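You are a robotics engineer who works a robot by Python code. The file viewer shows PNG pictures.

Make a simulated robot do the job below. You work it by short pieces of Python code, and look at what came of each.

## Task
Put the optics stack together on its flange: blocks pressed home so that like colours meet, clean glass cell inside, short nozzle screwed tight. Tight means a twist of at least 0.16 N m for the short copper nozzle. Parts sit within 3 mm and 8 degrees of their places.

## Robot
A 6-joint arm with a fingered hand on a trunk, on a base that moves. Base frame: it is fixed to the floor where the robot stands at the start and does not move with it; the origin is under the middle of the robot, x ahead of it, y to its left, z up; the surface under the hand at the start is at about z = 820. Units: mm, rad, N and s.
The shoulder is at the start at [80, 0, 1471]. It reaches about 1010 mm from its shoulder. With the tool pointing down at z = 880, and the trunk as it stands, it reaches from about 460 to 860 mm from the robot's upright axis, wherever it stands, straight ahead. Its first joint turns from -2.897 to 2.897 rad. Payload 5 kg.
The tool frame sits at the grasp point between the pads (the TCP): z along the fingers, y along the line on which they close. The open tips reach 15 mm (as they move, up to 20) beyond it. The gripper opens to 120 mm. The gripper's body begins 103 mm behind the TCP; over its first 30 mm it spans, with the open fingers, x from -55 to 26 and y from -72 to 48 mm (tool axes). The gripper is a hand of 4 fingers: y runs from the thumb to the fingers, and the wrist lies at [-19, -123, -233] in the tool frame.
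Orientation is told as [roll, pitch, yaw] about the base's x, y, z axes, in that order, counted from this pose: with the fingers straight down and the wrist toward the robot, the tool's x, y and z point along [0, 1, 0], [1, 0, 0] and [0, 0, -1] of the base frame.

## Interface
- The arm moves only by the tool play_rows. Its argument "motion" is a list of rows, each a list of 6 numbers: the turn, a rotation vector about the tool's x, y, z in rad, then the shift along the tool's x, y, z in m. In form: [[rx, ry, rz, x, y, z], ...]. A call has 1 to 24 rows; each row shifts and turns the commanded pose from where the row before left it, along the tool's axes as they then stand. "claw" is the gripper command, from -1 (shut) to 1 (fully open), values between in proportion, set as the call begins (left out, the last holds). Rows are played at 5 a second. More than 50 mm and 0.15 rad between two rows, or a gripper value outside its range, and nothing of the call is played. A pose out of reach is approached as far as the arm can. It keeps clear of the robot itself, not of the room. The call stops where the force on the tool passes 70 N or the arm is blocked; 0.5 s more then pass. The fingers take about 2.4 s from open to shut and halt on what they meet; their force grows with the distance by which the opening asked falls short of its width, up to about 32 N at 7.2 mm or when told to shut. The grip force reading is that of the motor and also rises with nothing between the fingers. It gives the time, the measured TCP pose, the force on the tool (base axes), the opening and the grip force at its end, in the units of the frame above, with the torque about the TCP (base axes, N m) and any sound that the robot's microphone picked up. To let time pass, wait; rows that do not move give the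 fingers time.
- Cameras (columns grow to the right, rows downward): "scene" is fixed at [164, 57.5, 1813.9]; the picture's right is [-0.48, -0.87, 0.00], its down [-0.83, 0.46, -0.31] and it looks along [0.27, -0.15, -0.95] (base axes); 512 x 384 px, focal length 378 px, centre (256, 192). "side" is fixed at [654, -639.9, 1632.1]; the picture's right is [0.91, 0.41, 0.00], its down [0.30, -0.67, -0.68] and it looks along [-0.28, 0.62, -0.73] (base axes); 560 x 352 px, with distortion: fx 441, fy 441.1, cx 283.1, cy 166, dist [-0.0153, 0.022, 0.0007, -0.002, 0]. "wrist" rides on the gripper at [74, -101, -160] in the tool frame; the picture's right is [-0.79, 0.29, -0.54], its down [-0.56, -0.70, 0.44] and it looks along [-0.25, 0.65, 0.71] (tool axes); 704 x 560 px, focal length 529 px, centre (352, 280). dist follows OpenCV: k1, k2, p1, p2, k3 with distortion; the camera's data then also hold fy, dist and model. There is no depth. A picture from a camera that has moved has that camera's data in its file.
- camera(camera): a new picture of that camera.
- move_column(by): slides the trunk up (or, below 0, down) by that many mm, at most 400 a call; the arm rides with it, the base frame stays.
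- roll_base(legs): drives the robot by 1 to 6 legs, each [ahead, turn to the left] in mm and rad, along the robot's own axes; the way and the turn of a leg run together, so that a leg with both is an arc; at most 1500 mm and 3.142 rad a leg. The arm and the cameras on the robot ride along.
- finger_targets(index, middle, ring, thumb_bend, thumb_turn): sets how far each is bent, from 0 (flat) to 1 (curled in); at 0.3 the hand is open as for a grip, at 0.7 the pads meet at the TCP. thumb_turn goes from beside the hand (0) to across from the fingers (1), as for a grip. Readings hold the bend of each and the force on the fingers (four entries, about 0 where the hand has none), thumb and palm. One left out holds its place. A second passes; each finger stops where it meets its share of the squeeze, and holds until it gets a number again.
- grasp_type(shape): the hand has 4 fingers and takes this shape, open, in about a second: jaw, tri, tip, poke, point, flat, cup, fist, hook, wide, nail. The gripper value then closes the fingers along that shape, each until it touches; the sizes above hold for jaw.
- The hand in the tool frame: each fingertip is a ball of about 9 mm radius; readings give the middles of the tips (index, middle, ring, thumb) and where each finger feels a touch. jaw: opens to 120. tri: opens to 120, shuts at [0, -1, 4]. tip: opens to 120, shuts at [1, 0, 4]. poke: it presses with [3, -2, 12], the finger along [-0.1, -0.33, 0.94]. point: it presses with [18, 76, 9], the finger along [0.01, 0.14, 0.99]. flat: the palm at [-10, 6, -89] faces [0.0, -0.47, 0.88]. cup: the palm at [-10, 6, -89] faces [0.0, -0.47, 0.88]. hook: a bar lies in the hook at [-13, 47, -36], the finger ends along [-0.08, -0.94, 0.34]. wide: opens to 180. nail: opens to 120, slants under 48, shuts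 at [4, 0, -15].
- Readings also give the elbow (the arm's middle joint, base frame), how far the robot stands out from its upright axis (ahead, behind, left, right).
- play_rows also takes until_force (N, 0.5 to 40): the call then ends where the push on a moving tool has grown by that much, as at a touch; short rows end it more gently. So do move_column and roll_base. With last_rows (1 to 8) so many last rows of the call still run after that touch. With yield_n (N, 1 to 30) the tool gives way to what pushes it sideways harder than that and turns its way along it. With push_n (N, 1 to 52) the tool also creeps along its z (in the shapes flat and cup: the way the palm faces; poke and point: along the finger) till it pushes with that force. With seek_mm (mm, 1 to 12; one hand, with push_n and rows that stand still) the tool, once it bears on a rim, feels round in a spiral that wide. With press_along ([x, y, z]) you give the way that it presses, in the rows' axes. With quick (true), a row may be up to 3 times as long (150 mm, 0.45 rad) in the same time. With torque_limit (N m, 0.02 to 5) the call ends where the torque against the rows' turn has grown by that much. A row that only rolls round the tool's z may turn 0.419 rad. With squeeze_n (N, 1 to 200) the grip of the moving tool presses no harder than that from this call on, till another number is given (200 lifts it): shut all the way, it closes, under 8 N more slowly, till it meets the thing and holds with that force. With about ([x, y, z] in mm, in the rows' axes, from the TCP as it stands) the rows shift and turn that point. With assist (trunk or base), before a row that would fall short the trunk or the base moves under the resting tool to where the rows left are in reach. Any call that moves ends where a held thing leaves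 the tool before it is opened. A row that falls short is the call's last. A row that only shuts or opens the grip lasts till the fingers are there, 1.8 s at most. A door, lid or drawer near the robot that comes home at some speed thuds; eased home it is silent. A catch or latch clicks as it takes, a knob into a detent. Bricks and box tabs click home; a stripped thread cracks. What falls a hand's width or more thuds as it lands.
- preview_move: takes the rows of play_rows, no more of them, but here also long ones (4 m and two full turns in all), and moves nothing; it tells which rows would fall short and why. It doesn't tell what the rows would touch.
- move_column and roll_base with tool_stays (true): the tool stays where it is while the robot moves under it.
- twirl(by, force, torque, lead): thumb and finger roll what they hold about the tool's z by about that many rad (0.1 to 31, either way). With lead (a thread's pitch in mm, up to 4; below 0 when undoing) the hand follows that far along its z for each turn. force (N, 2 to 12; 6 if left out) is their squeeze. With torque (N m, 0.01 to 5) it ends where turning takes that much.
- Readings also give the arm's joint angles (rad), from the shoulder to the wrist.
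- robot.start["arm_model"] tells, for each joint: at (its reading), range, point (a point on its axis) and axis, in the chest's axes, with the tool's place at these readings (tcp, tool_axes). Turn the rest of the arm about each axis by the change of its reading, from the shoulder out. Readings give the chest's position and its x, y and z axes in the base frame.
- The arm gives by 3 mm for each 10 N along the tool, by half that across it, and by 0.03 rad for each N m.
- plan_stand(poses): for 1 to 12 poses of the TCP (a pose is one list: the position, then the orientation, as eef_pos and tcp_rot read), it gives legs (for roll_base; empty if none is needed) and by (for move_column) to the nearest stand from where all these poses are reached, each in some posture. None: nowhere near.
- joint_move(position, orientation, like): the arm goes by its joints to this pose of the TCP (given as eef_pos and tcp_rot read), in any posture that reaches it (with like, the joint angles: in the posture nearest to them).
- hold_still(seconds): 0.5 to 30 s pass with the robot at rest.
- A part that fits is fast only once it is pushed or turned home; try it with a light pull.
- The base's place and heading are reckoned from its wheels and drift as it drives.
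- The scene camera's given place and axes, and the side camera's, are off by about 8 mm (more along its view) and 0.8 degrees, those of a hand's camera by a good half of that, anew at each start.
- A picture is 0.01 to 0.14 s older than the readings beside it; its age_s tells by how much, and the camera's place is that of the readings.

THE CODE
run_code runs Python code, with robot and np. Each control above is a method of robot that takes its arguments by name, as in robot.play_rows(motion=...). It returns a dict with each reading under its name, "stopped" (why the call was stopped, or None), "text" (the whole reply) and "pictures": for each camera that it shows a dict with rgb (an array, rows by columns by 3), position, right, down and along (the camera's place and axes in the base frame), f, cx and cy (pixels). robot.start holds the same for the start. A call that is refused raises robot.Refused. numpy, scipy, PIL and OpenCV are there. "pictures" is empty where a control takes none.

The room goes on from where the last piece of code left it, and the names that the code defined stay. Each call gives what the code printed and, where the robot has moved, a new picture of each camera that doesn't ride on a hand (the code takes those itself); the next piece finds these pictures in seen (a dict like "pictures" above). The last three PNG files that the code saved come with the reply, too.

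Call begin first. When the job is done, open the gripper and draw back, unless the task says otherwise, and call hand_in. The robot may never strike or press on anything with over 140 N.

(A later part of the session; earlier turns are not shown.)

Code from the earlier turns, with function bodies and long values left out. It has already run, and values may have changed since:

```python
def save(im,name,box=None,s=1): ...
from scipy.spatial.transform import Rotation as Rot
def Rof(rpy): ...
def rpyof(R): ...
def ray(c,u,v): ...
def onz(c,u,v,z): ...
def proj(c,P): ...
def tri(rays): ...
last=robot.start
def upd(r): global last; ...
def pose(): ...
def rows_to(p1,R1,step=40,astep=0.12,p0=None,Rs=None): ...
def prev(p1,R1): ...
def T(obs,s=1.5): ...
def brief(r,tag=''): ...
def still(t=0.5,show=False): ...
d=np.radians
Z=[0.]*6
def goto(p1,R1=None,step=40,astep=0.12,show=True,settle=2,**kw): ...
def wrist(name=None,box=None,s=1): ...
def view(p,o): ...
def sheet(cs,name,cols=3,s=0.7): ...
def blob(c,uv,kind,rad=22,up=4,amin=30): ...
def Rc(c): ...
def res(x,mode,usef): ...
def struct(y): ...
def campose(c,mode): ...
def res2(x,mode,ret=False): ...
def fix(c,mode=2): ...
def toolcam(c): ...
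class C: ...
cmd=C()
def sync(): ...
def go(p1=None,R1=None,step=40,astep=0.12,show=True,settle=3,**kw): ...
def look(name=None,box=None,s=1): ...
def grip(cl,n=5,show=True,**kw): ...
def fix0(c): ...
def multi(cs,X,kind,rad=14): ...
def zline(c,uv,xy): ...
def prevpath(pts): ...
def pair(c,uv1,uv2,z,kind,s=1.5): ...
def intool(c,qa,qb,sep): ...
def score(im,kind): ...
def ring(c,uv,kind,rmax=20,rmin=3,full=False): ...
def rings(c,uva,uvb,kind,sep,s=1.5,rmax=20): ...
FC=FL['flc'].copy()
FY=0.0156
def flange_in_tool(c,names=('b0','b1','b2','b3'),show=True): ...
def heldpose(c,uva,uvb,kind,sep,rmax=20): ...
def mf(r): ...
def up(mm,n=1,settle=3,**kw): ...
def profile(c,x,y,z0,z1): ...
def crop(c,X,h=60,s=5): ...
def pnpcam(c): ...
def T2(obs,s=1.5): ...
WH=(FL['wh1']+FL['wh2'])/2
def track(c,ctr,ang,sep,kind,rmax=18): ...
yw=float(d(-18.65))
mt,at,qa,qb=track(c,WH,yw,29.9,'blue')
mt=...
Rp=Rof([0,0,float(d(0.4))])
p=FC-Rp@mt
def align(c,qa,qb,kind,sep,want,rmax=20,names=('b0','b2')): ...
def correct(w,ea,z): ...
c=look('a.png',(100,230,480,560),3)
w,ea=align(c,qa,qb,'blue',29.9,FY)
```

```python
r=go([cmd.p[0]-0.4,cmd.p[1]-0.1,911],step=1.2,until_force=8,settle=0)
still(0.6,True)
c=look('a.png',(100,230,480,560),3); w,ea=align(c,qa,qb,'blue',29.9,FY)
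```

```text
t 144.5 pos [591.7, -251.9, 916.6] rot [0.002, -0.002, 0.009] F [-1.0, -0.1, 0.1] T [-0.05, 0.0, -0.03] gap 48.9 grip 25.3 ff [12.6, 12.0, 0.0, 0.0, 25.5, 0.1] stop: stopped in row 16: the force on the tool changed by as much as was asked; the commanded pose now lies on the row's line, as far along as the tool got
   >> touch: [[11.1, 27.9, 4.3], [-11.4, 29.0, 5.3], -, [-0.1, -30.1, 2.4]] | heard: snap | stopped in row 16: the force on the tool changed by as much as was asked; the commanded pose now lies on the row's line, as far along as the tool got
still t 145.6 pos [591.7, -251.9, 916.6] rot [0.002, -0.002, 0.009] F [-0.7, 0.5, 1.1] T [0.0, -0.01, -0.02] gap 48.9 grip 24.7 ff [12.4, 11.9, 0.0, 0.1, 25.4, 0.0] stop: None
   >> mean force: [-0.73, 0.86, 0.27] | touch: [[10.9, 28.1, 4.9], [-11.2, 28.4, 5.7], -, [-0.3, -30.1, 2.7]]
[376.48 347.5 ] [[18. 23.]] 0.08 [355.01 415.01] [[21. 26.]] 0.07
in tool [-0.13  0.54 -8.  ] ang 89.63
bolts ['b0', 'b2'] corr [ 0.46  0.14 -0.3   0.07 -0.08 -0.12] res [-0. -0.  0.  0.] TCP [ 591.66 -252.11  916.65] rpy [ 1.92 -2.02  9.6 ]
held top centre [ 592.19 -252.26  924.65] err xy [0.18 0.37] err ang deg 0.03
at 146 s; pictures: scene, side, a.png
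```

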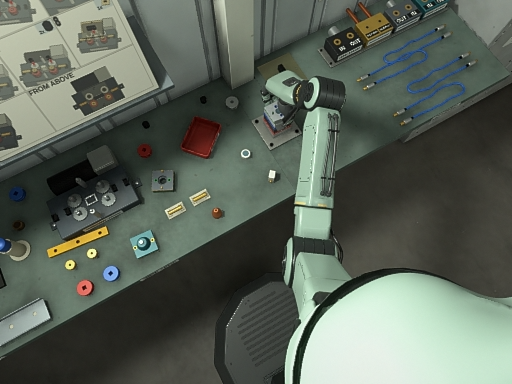

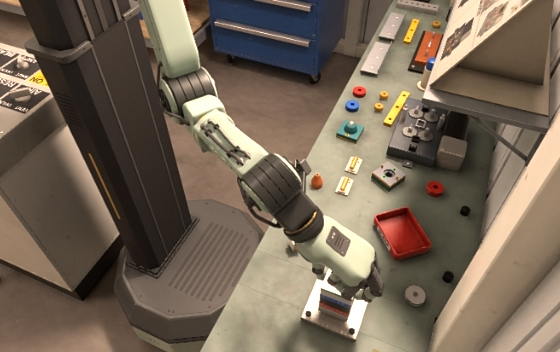

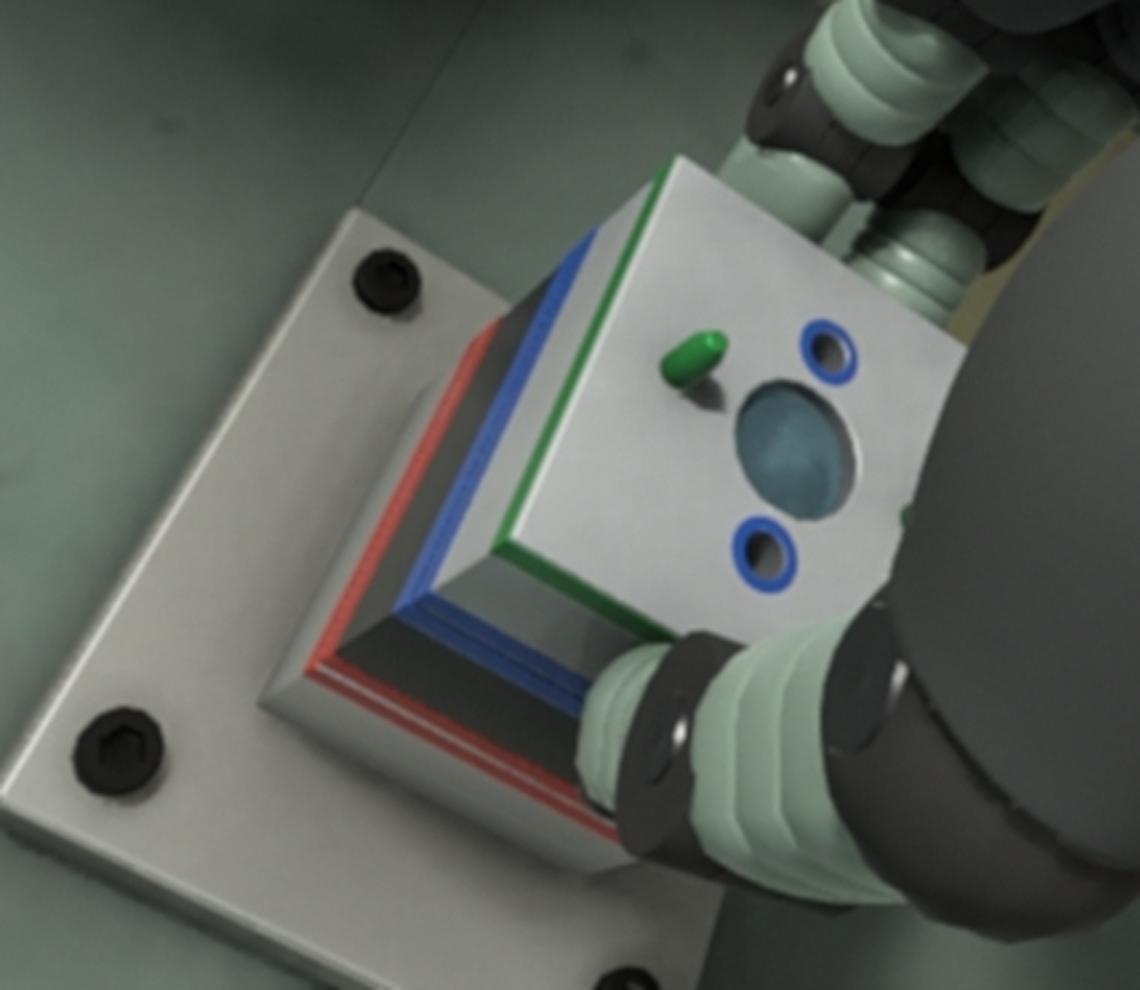

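```python
def press_and_test(pn=28,pull=-6.0):
    r=upd(robot.play_rows(motion=[Z]*12,push_n=pn,squeeze_n=200)); brief(r,'push')
    z0=r['eef_pos'][2]
    f=r['contact_force'][2]
    r=up(f*0.45,4)
    for i in range(14):
        f=mf(r)[2]
        if f<pull or r['eef_pos'][2]>z0+3.5: break
        r=up(float(np.clip((f-pull)*0.4,1.0,3)))
    c=fix(wrist()); ok=mf(r)[2]<pull
    up(mf(r)[2]*0.45,2)
    return c,ok
c,ok=press_and_test(); w,ea=align(c,qa,qb,'blue',29.9,FY); print(ok)
if ok:
    grip(0.35,n=5); sync(); go(cmd.p+[0,0,50],step=12)
    go([520,-200,975],[0,0,-0.2],step=30)
    c=look('a.png',s=1.5)
```

```text
push t 148.8 pos [593.5, -252.8, 912.7] rot [-0.002, -0.018, 0.009] F [-3.4, 2.5, 24.9] T [0.0, -0.06, 0.0] gap 48.5 grip 31.5 ff [15.0, 16.1, 0.2, 0.1, 35.3, 0.1] stop: None
   >> mean force: [-3.41, 1.87, 21.57] | touch: [[11.2, 26.7, 4.2], [-11.4, 26.8, 3.0], -, [0.3, -31.0, 2.5]] | heard: pop
up 11.205 [593.2, -253.1, 913.4] [-0.02, 0.37, 7.21] None []
up 3.0 [592.9, -253.0, 913.7] [1.67, -0.9, 2.21] None []
up 3.0 [591.5, -252.5, 915.1] [1.06, -0.02, -2.52] None []
up 1.3920000000000001 [593.1, -253.5, 915.6] [0.57, -1.2, -5.18] None []
up 1.0 [593.0, -252.0, 917.1] [0.25, -1.13, -4.79] None []
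up -2.1555 [593.1, -252.6, 915.3] [0.29, -1.32, -4.0] None []
[379.09 346.06] [[18. 23.]] 0.06 [358.52 413.54] [[21. 27.]] 0.07
in tool [-0.96  1.56 -8.35] ang 89.17
bolts ['b0', 'b2'] corr [ 0.2  -0.21 -0.07 -0.09 -0.13 -0.67] res [-0.1 -0.   0.1  0.1] TCP [ 593.03 -251.83  916.6 ] rpy [ 3.76 -0.85  9.05]
held top centre [ 594.6  -252.81  924.95] err xy [ 2.59 -0.19] err ang deg 0.46
False
at 155 s; pictures: scene, side
```

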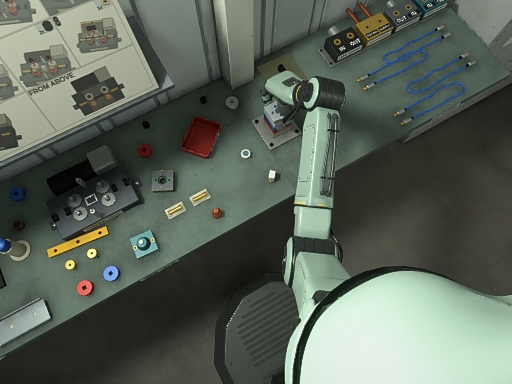

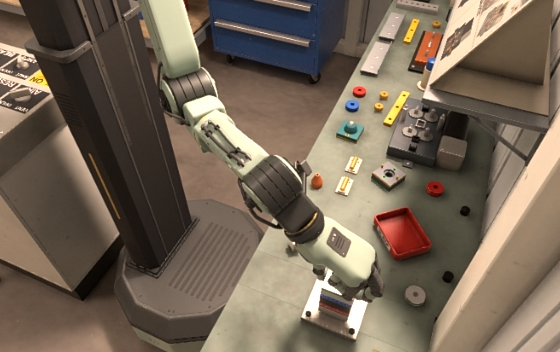

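```python
save(c,'a.png',(100,230,480,560),3)
still(0.6,True)
c=look('b.png',(100,230,480,560),3); w,ea=align(c,qa,qb,'blue',29.9,FY)
save(seen['side'],'c.png',(295,250,385,345),10)
```

```text
still t 155.6 pos [593.1, -252.6, 915.3] rot [0.004, 0.0, 0.01] F [0.9, -1.0, -4.9] T [-0.02, -0.04, 0.03] gap 47.3 grip 32.0 ff [14.4, 15.6, 0.0, 0.0, 30.6, 0.1] stop: None
   >> mean force: [0.23, -1.51, -4.92] | touch: [[10.9, 28.2, 5.5], [-11.0, 28.2, 4.5], -, [0.2, -30.4, 2.8]]
[379.12 346.09] [[18. 23.]] 0.07 [358.6  413.68] [[21. 27.]] 0.06
in tool [-0.93  1.46 -8.48] ang 89.11
bolts ['b0', 'b2'] corr [ 0.3   0.75 -0.34  0.34 -0.12 -0.76] res [-0.1 -0.1  0.1  0.1] TCP [ 592.79 -251.63  914.63] rpy [ 4.09 -1.6   9.37]
held top centre [ 594.25 -252.59  923.11] err xy [2.24 0.03] err ang deg 0.54
at 156 s; pictures: scene, side, a.png, b.png, c.png
```

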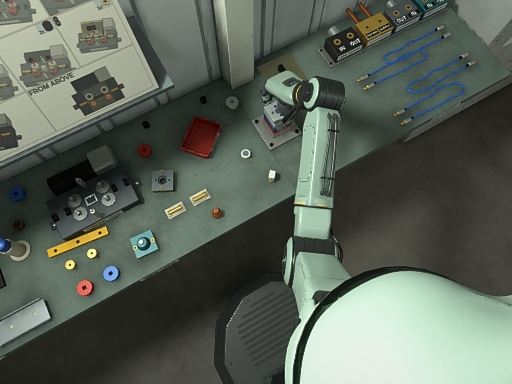

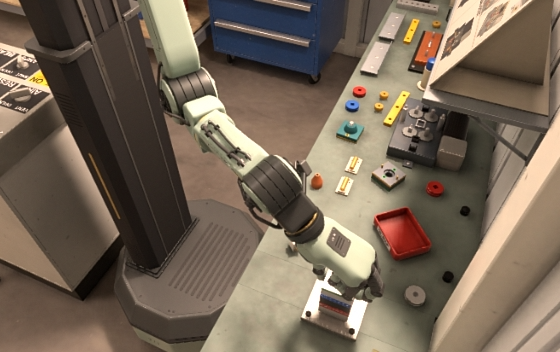

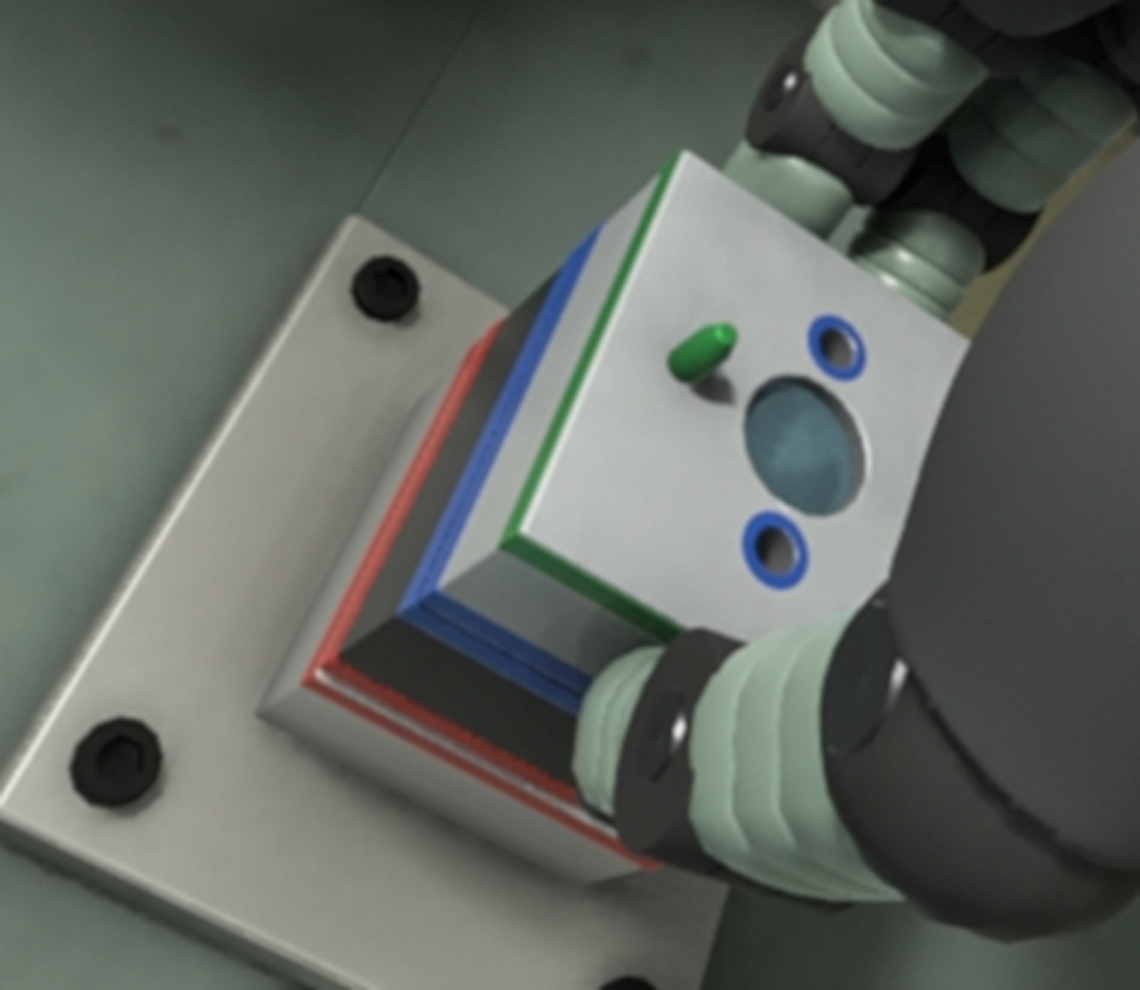

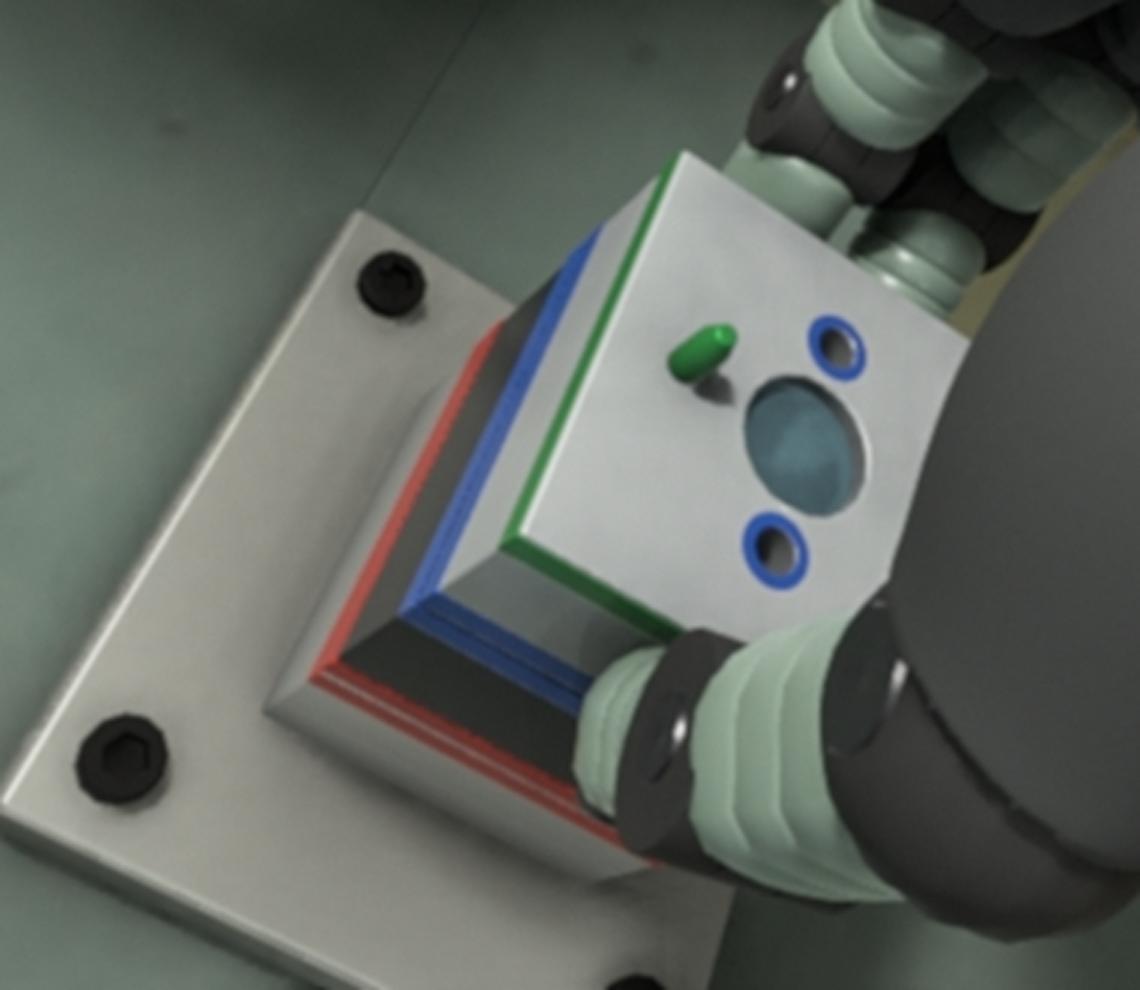

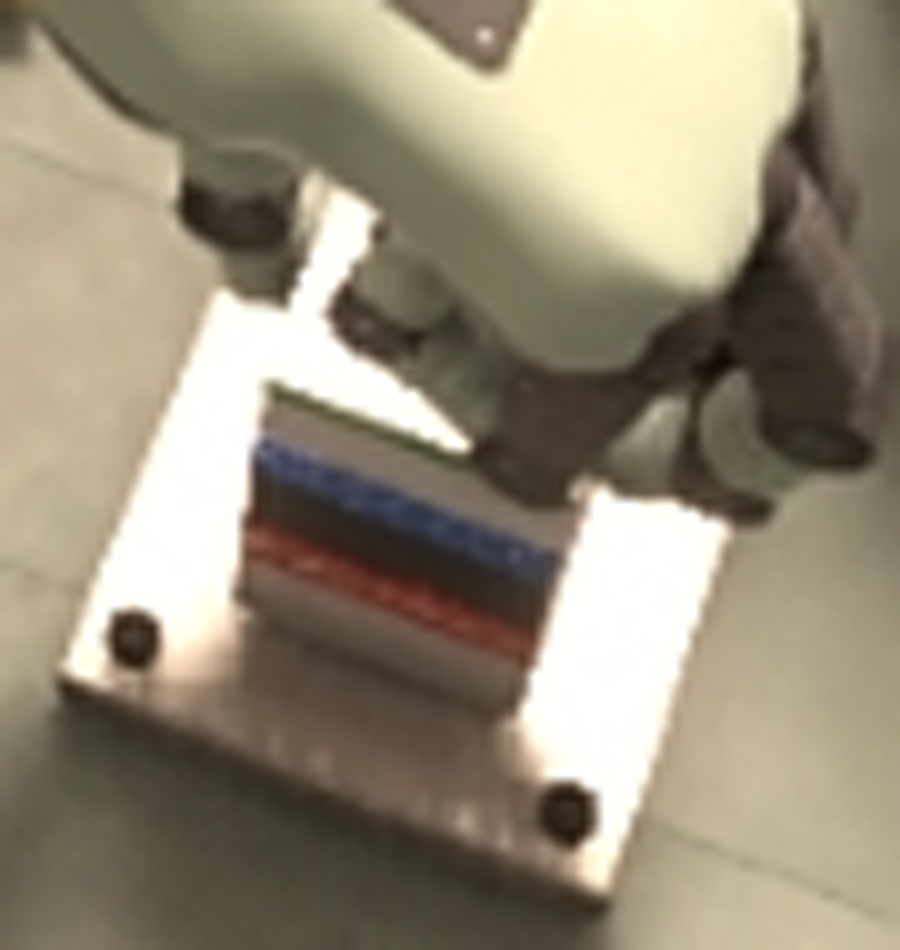

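```python
for i in range(4):
    r=up(-1.0)
    if mf(r)[2]>-1.5: break
grip(0.15,n=5)
c=look('a.png',(100,230,480,560),3); w,ea=align(c,qa,qb,'blue',29.9,FY)
```

```text
up -1.0 [593.2, -252.7, 915.1] [-0.36, 0.1, -3.18] None []
up -1.0 [593.1, -252.8, 914.9] [-1.31, 0.12, -0.51] None []
 t 160.1 pos [594.5, -252.5, 914.3] rot [0.006, -0.001, 0.007] F [-0.8, 0.5, 0.5] T [-0.01, 0.01, 0.0] gap 68.6 grip 0.1 ff [0.1, 0.0, 0.1, 0.0, 0.0, 0.0] stop: None
   >> mean force: [-0.27, 0.17, -0.07]
   tips [[11.2, 44.5, 4.8], [-10.4, 43.2, 3.8], [-32.7, -8.3, -64.2], [0.0, -45.6, 3.2]]
[378.8  347.74] [[18. 24.]] 0.06 [357.09 416.16] [[21. 27.]] 0.07
in tool [  0.09  -0.81 -10.45] ang 89.78
bolts ['b0', 'b2'] corr [-0.41  0.55 -0.18  0.24  0.17 -0.22] res [-0. -0.  0.  0.] TCP [ 592.78 -251.87  914.  ] rpy [ 5.56 -1.63  8.27]
held top centre [ 591.95 -251.84  924.45] err xy [-0.05  0.78] err ang deg -0.2
at 161 s; pictures: scene, side, a.png
```

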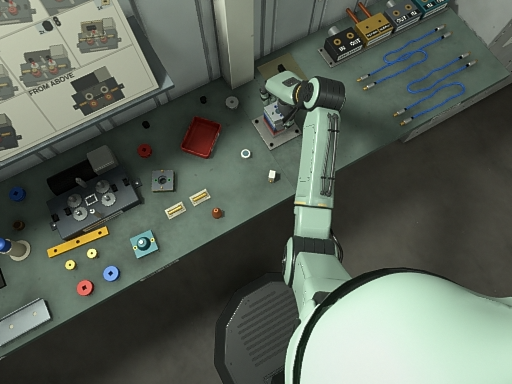

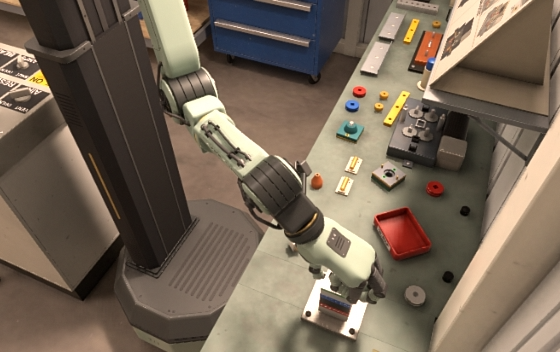

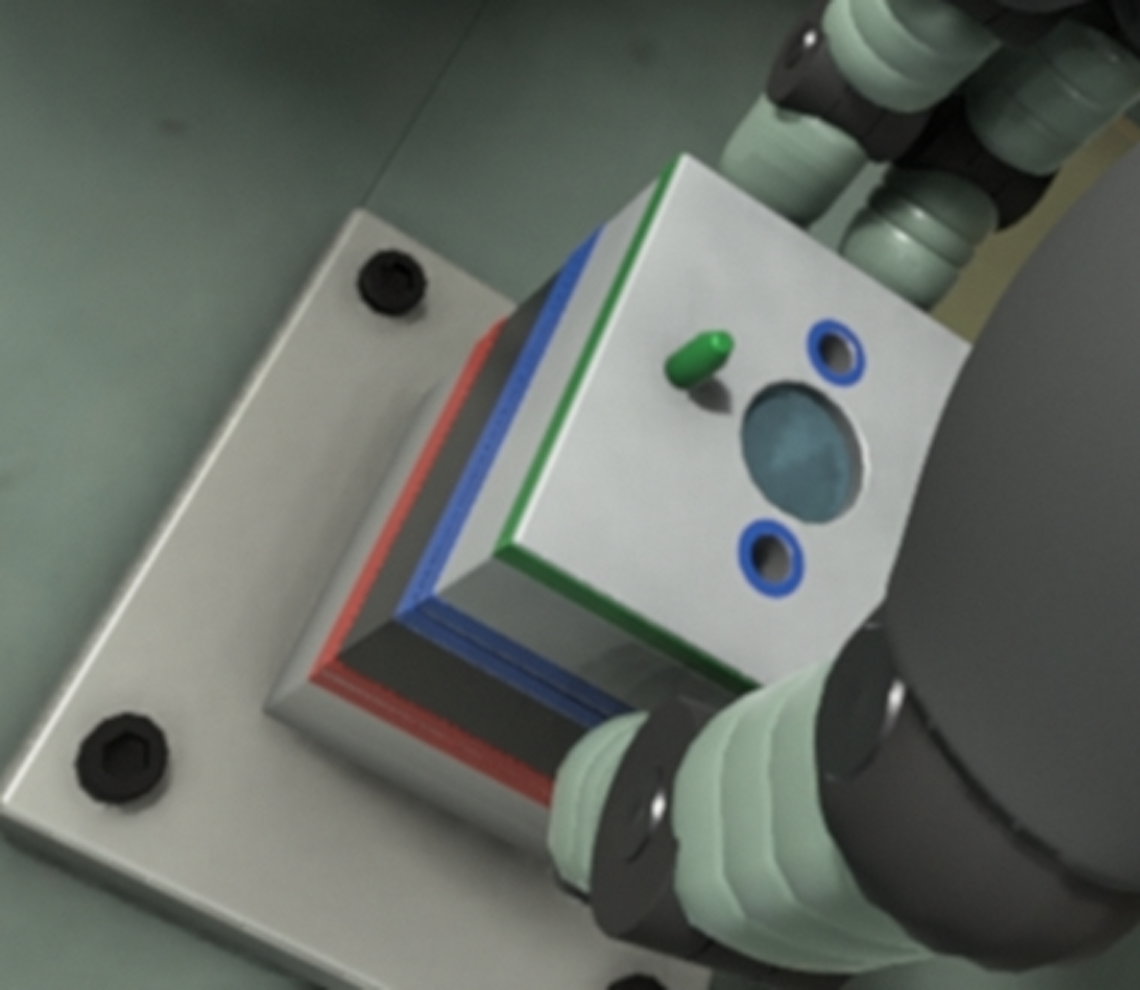

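```python
sync()
go(cmd.p+cmd.R@np.array([0.1,-0.81-0.6,0])+[0,0,2],Rof([0,0,FY]),step=2)
c=look(); w,ea=align(c,qa,qb,'blue',29.9,FY)
grip(0.0,n=3,show=False); r=grip(-1,n=6,squeeze_n=22)
c=look(); w,ea=align(c,qa,qb,'blue',29.9,FY)
r=go(cmd.p+[0,0,-7],step=1.0,until_force=9,settle=0)
still(0.6,True)
c=look('a.png',(100,230,480,560),3); w,ea=align(c,qa,qb,'blue',29.9,FY)
```

```text
t 162.2 pos [592.3, -252.4, 915.9] rot [0.0, 0.004, 0.019] F [0.4, 0.9, -0.1] T [0.01, 0.0, -0.01] gap 68.6 grip 0.1 ff [0.0, 0.0, 0.0, 0.1, 0.0, 0.0] stop: None
   >> mean force: [0.34, 0.07, 0.12]
[378.92 347.4 ] [[18. 23.]] 0.06 [356.64 415.  ] [[21. 26.]] 0.05
in tool [-0.05 -0.16 -9.83] ang 90.36
bolts ['b0', 'b2'] corr [ 0.18  0.68 -0.55  0.32 -0.04 -1.19] res [-0.1 -0.1  0.1  0.1] TCP [ 592.   -251.76  915.07] rpy [-0.38  4.14 18.35]
held top centre [ 591.87 -251.81  924.9 ] err xy [-0.13  0.81] err ang deg -0.2
 t 166.0 pos [592.6, -251.7, 915.8] rot [0.002, 0.004, 0.019] F [0.9, 0.4, 0.3] T [0.04, 0.01, -0.02] gap 50.7 grip 22.0 ff [10.4, 10.2, 0.0, 0.0, 19.9, 0.0] stop: None
   >> mean force: [0.75, -0.13, 0.15] | touch: [[11.3, 29.8, 4.8], [-11.1, 29.3, 5.2], -, [-0.1, -29.2, 2.6]]
   tips [[11.2, 34.9, 4.9], [-11.8, 35.1, 4.8], [-33.3, -6.1, -77.6], [0.6, -35.5, 3.3]]
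[378.78 345.73] [[18. 23.]] 0.07 [356.56 412.84] [[21. 26.]] 0.06
in tool [ 0.06  0.74 -9.48] ang 90.38
bolts ['b0', 'b2'] corr [-0.07  0.24 -0.4   0.13 -0.04 -1.66] res [-0.2 -0.1  0.2  0.1] TCP [ 591.59 -251.94  915.35] rpy [ 0.67  4.34 17.4 ]
held top centre [ 592.38 -251.87  924.83] err xy [0.37 0.75] err ang deg -0.28
 t 168.5 pos [592.8, -251.7, 915.6] rot [-0.002, -0.002, 0.015] F [1.0, 0.1, 1.7] T [0.01, 0.05, -0.04] gap 50.8 grip 22.2 ff [10.7, 10.5, 0.0, 0.1, 21.1, 0.0] stop: stopped in row 7: the force on the tool changed by as much as was asked; the commanded pose now lies on the row's line, as far along as the tool got
   >> touch: [[11.3, 28.8, 5.0], [-10.4, 29.3, 4.4], -, [-0.2, -28.6, 3.5]] | stopped in row 7: the force on the tool changed by as much as was asked; the commanded pose now lies on the row's line, as far along as the tool got
still t 169.6 pos [592.8, -251.7, 915.6] rot [-0.002, 0.0, 0.015] F [0.0, -0.2, 2.1] T [0.0, 0.04, -0.02] gap 50.8 grip 22.2 ff [10.7, 10.6, 0.0, 0.0, 21.1, 0.0] stop: None
   >> mean force: [0.54, -0.23, 2.48] | touch: [[12.0, 28.9, 5.8], [-10.8, 28.7, 5.4], -, [0.4, -29.1, 2.4]]
[378.95 345.79] [[18. 23.]] 0.08 [356.94 412.98] [[21. 26.]] 0.07
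in tool [-0.09  0.81 -9.42] ang 90.22
bolts ['b0', 'b2'] corr [ 0.41  0.2  -0.52  0.11 -0.03 -0.42] res [-0.  -0.1  0.   0.1] TCP [ 591.63 -251.83  915.11] rpy [-2.51 -0.52 15.28]
held top centre [ 592.43 -251.88  924.53] err xy [0.43 0.74] err ang deg -0.24
at 170 s; pictures: scene, side, a.png
```

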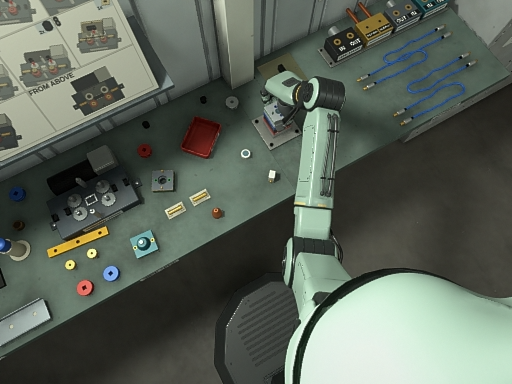

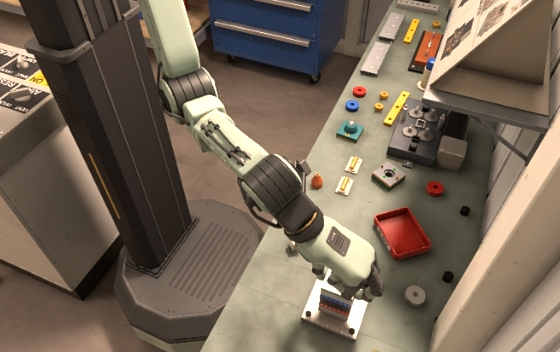

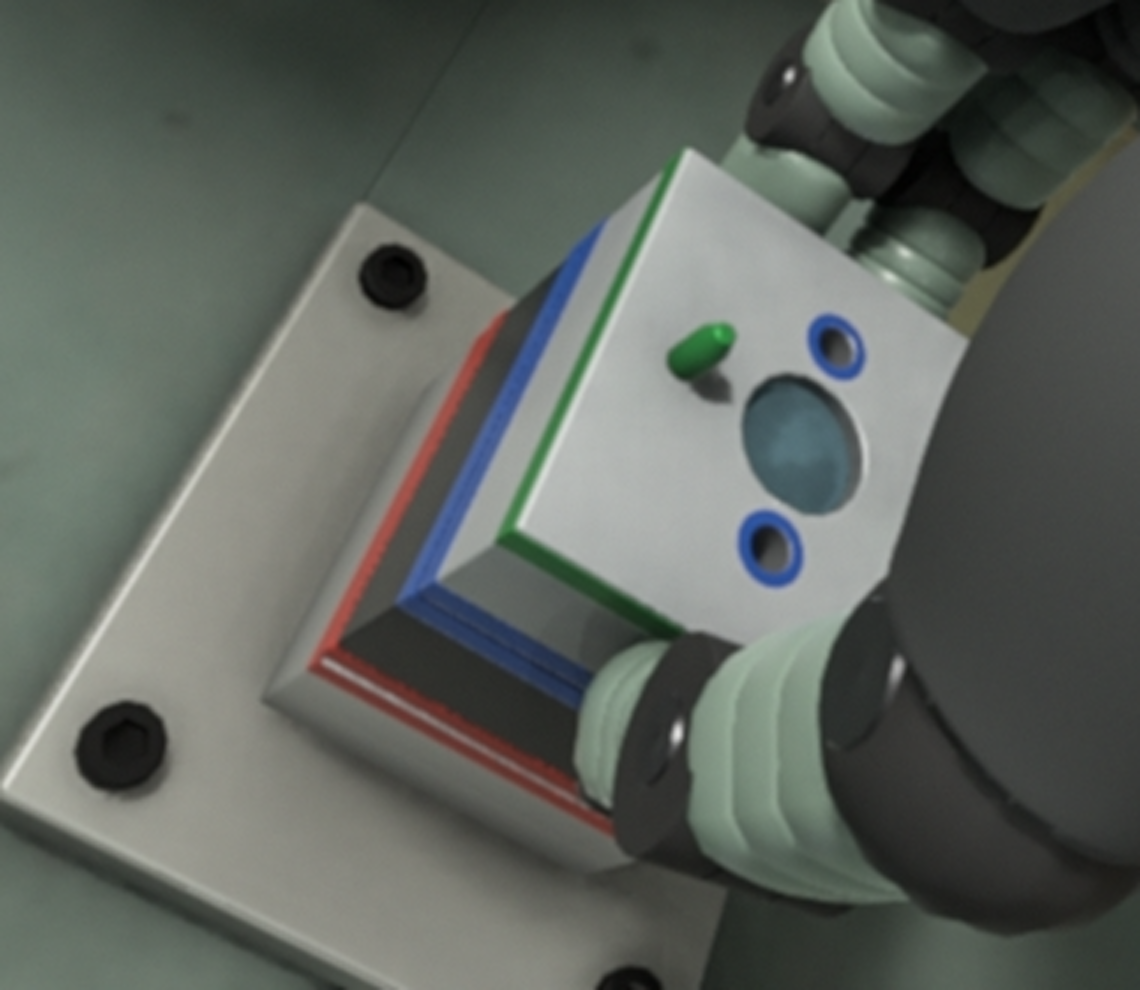

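```python
z0=last['eef_pos'][2]
for i in range(6):
    r=up(1.5)
    if mf(r)[2]<-7.5: break
print(mf(r))
if mf(r)[2]>-6.5:
    r=up(9,4); sync()
    c=look('a.png',(100,230,480,560),3); w,ea=align(c,qa,qb,'blue',29.9,FY)
```

```text
up 1.5 [591.9, -252.7, 915.8] [0.36, 0.1, 0.05] None []
up 1.5 [591.6, -251.5, 915.8] [-0.52, 0.1, -3.9] None []
up 1.5 [592.8, -252.8, 919.6] [-0.43, -0.03, -5.16] None []
up 1.5 [591.4, -252.4, 918.7] [-0.12, 0.02, -5.1] None []
up 1.5 [593.1, -251.8, 920.3] [-0.27, 0.06, -5.23] None []
up 1.5 [591.1, -252.4, 922.4] [-0.52, -0.06, -5.4] None []
[-0.52 -0.06 -5.4 ]
up 9 [591.2, -252.1, 933.7] [0.17, 0.1, -4.76] None []
[378.27 346.68] [[18. 23.]] 0.06 [356.23 413.96] [[21. 26.]] 0.05
in tool [-0.1   0.53 -9.07] ang 90.2
bolts ['b0', 'b2'] corr [ 0.98 -0.02 -1.09  0.04  0.01  0.06] res [ 0.  -0.1 -0.1  0.1] TCP [ 591.65 -252.22  932.72] rpy [-2.36 -1.55 16.3 ]
held top centre [ 592.17 -252.29  941.79] err xy [0.17 0.33] err ang deg -0.16
at 178 s; pictures: scene, side, a.png
```

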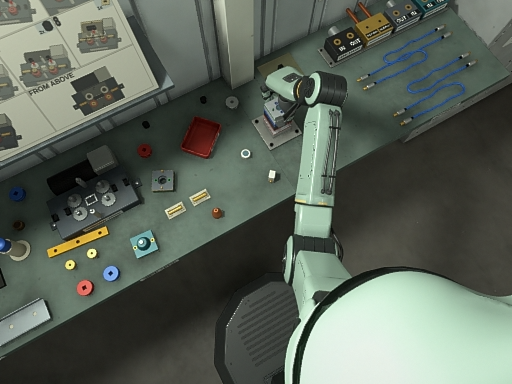

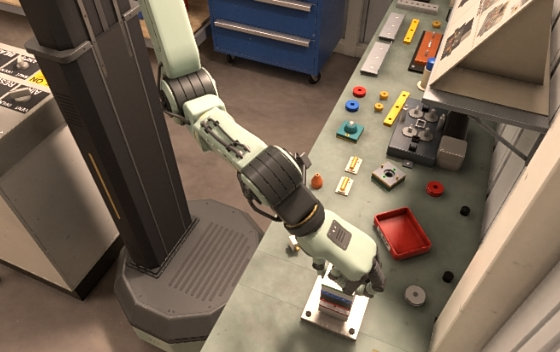

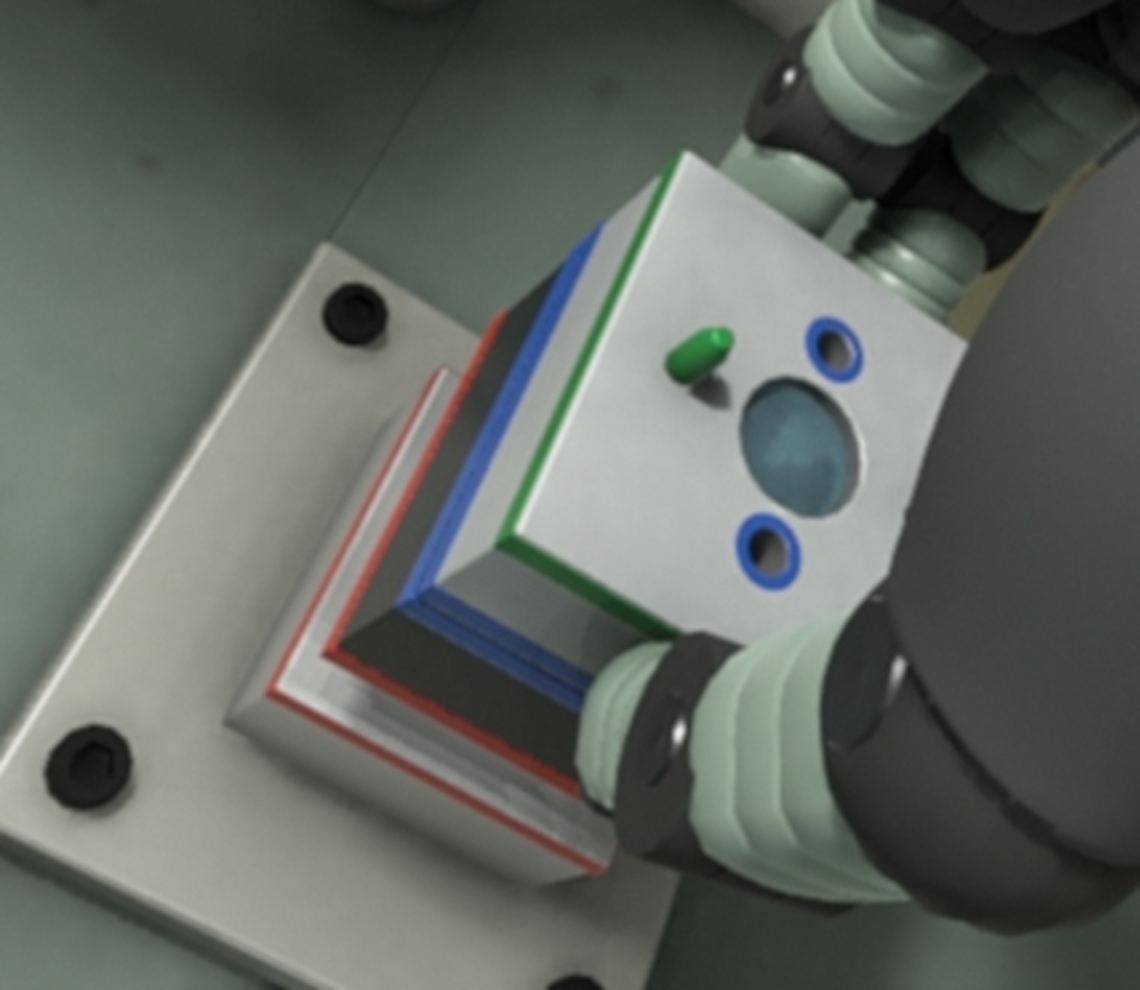

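```python
r=go(cmd.p+[0,0,-27],step=1.2,until_force=11,settle=0)
still(0.6,True)
c=look('a.png',(100,230,480,560),3); w,ea=align(c,qa,qb,'blue',29.9,FY)
```

```text
t 182.8 pos [591.5, -252.2, 915.4] rot [-0.002, -0.002, 0.017] F [0.3, -0.4, -1.7] T [0.01, 0.0, -0.02] gap 50.0 grip 22.0 ff [11.5, 9.9, 0.0, 0.1, 22.3, 0.0] stop: stopped in row 19: the force on the tool changed by as much as was asked; the commanded pose now lies on the row's line, as far along as the tool got
   >> touch: [[10.6, 29.3, 5.2], [-12.0, 29.5, 5.6], -, [0.3, -29.2, 2.8]] | stopped in row 19: the force on the tool changed by as much as was asked; the commanded pose now lies on the row's line, as far along as the tool got
still t 183.9 pos [591.6, -252.2, 915.4] rot [-0.002, -0.002, 0.017] F [-2.0, -0.2, -2.4] T [0.01, 0.0, 0.03] gap 50.0 grip 22.0 ff [11.2, 9.6, 0.0, 0.1, 22.4, 0.0] stop: None
   >> mean force: [-1.03, 0.27, -2.33] | touch: [[10.8, 29.1, 5.4], [-11.3, 28.7, 4.9], -, [-0.3, -29.4, 3.0]]
[379.12 346.59] [[18. 23.]] 0.05 [356.79 413.47] [[21. 26.]] 0.06
in tool [-0.37  0.85 -9.01] ang 90.56
bolts ['b0', 'b2'] corr [ 0.14  0.56 -0.41  0.26  0.04 -0.28] res [-0. -0.  0.  0.] TCP [ 591.56 -252.38  915.44] rpy [-1.72 -1.38 17.33]
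held top centre [ 592.4  -252.72  924.45] err xy [ 0.39 -0.1 ] err ang deg -0.46
at 184 s; pictures: scene, side, a.png
```

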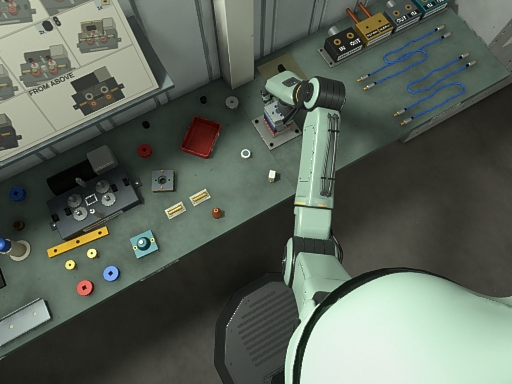

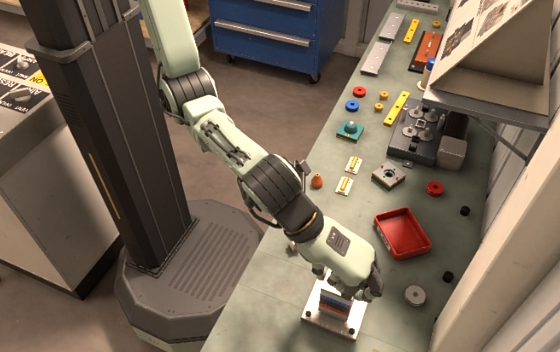

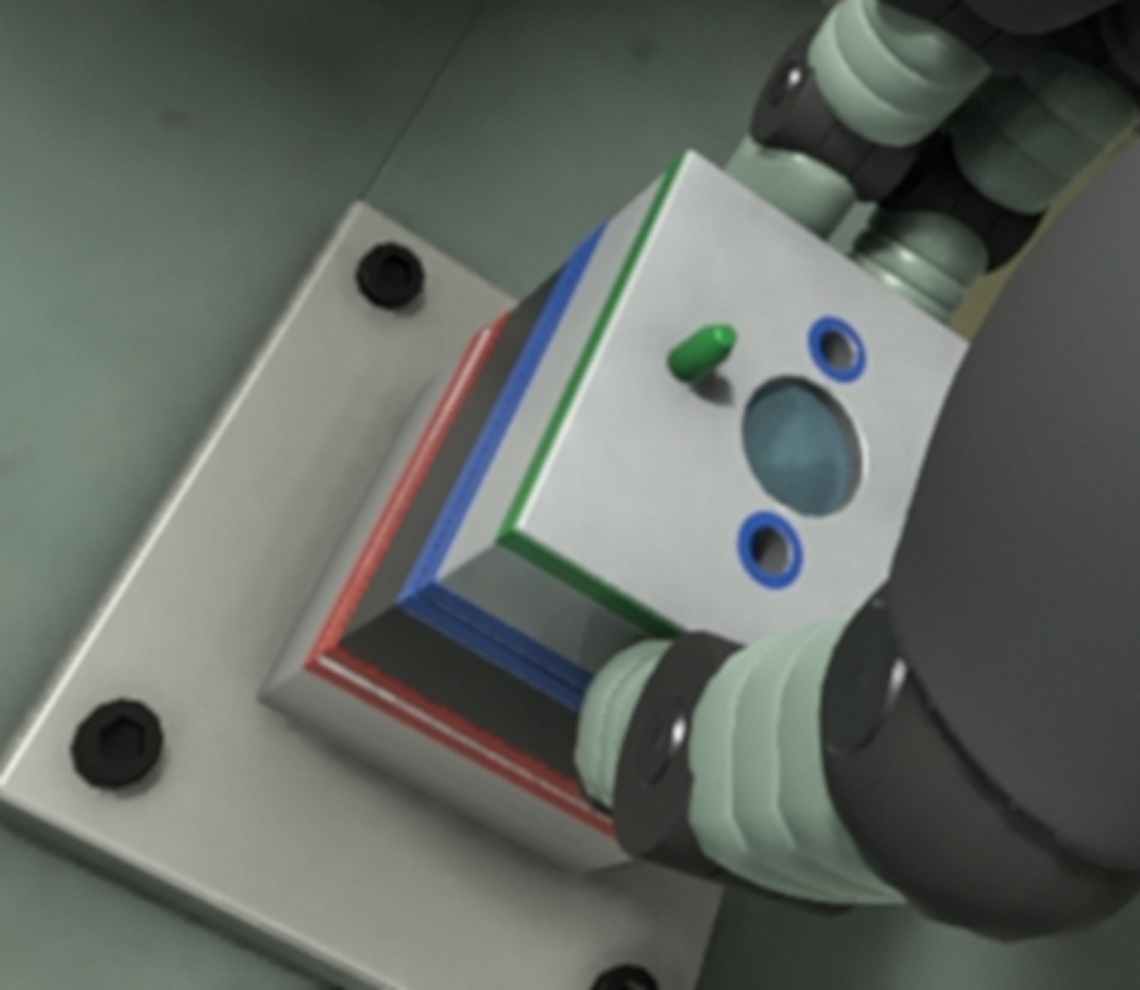

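```python
up(-1.0)
grip(0.3,n=5)
sync()
go([cmd.p[0],cmd.p[1],891],step=4,until_force=3)
c=look('a.png',s=1.5); pt,Rt=flange_in_tool(c,('b0','b2'))
```

```text
up -1.0 [591.7, -252.1, 915.4] [-0.65, 0.75, -0.17] None []
 t 188.1 pos [591.7, -252.1, 915.6] rot [-0.002, -0.002, 0.017] F [-0.2, 0.4, -0.3] T [-0.06, 0.04, 0.0] gap 77.9 grip 0.1 ff [0.0, 0.0, 0.1, 0.0, 0.0, 0.0] stop: None
   >> mean force: [-0.08, 0.37, -0.57]
   tips [[10.8, 48.2, 5.6], [-11.1, 47.6, 3.8], [-32.6, -8.0, -65.6], [-0.9, -49.6, 3.6]]
 t 190.7 pos [591.2, -251.9, 890.6] rot [-0.002, -0.002, 0.017] F [-0.1, 0.1, -0.6] T [0.0, -0.02, -0.01] gap 77.9 grip 0.1 ff [0.0, 0.0, 0.0, 0.1, 0.0, 0.1] stop: None
   >> mean force: [0.12, -0.32, -0.09]
bolts ['b0', 'b2'] corr [-0.51  0.02 -0.67  0.04  0.29 -0.82] res [-0.1 -0.   0.1  0.1] TCP [ 590.35 -251.73  889.6 ] rpy [-1.57 -1.11 16.52]
at 191 s; pictures: scene, side, a.png
```

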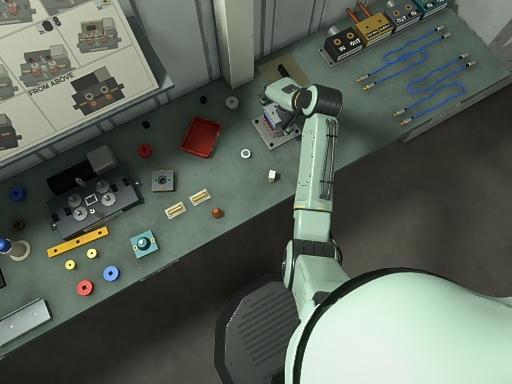

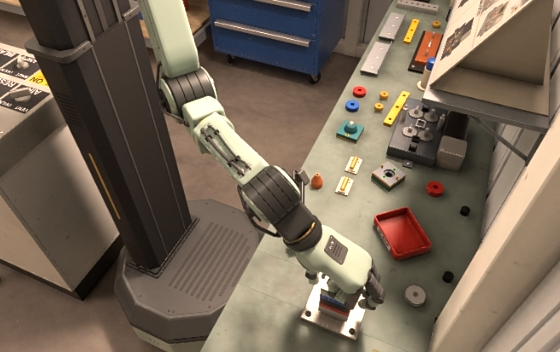

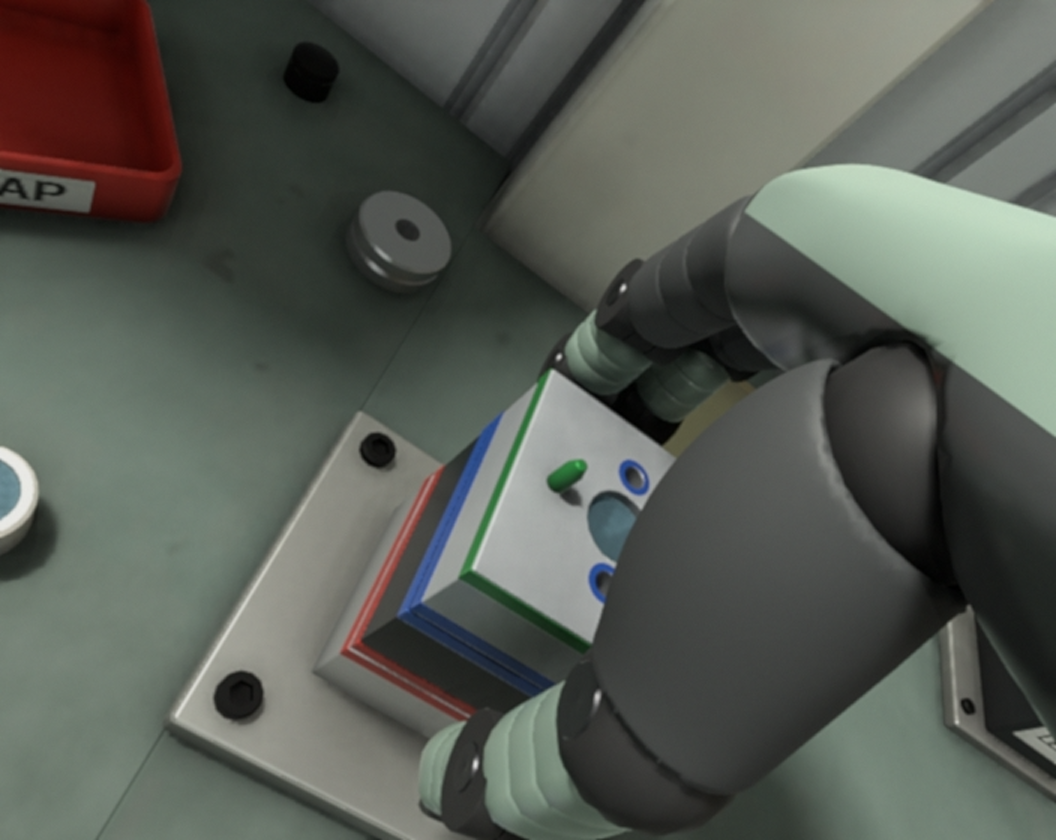

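```python
go(cmd.p+[1.1,-0.6,0],step=2)
grip(0.0,n=3); r=grip(-1,n=6,squeeze_n=22)
r=go(cmd.p+[0,0,-9],step=1.0,until_force=9,settle=0)
still(0.6,True)
c=look('a.png',(100,230,480,560),3); pt,Rt=flange_in_tool(c,('b0','b2'))
```

```text
t 192.1 pos [590.9, -253.7, 890.8] rot [-0.002, -0.002, 0.017] F [0.5, -0.1, 0.0] T [0.01, 0.01, 0.0] gap 77.9 grip 0.2 ff [0.0, 0.1, 0.0, 0.1, 0.1, 0.0] stop: None
   >> mean force: [-0.01, 0.08, -0.09]
 t 193.5 pos [590.9, -253.7, 890.7] rot [-0.002, -0.002, 0.017] F [-0.2, -1.1, -0.9] T [0.03, 0.01, -0.03] gap 59.3 grip 0.1 ff [0.1, 0.1, 0.0, 0.0, 0.0, 0.1] stop: None
   >> mean force: [-0.09, 0.25, -0.07]
   tips [[11.6, 39.4, 4.9], [-10.8, 39.2, 4.1], [-32.6, -8.0, -65.6], [0.0, -39.8, 3.7]]
 t 195.4 pos [591.2, -253.7, 890.4] rot [-0.002, 0.0, 0.017] F [0.4, 0.1, 0.5] T [0.0, 0.08, -0.02] gap 51.8 grip 22.0 ff [10.7, 9.3, 0.1, 0.0, 20.2, 0.1] stop: None
   >> mean force: [-0.08, 0.28, -0.11] | touch: [[12.5, 28.9, 5.2], [-11.3, 29.2, 3.8], -, [0.5, -28.9, 3.1]]
   tips [[11.8, 34.9, 4.9], [-12.2, 34.8, 4.0], [-32.8, -6.2, -76.9], [-0.2, -36.1, 2.9]]
 t 197.3 pos [592.6, -250.8, 889.6] rot [-0.001, 0.002, 0.018] F [-1.4, 0.6, 3.0] T [0.02, 0.12, 0.0] gap 51.3 grip 21.8 ff [11.0, 9.6, 0.0, 0.1, 22.4, 0.0] stop: stopped in row 7: the force on the tool changed by as much as was asked; the commanded pose now lies on the row's line, as far along as the tool got
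   >> touch: [[11.9, 27.6, 5.1], [-11.9, 28.3, 3.8], -, [0.4, -29.3, 3.5]] | heard: snap | stopped in row 7: the force on the tool changed by as much as was asked; the commanded pose now lies on the row's line, as far along as the tool got
still t 198.4 pos [592.6, -250.9, 889.6] rot [-0.001, 0.002, 0.018] F [-1.7, 2.1, 2.4] T [0.01, 0.16, 0.04] gap 51.3 grip 22.2 ff [10.9, 9.7, 0.1, 0.0, 22.5, 0.0] stop: None
   >> mean force: [-1.94, 1.64, 2.46] | touch: [[11.4, 28.0, 4.9], [-11.5, 27.8, 4.1], -, [-0.6, -30.1, 3.0]]
bolts ['b0', 'b2'] corr [-0.43 -0.72 -0.6  -0.24  0.24 -1.09] res [-0.1 -0.1  0.1  0.1] TCP [ 591.84 -252.04  889.13] rpy [-1.42  1.03 17.36]
at 199 s; pictures: scene, side, a.png
```

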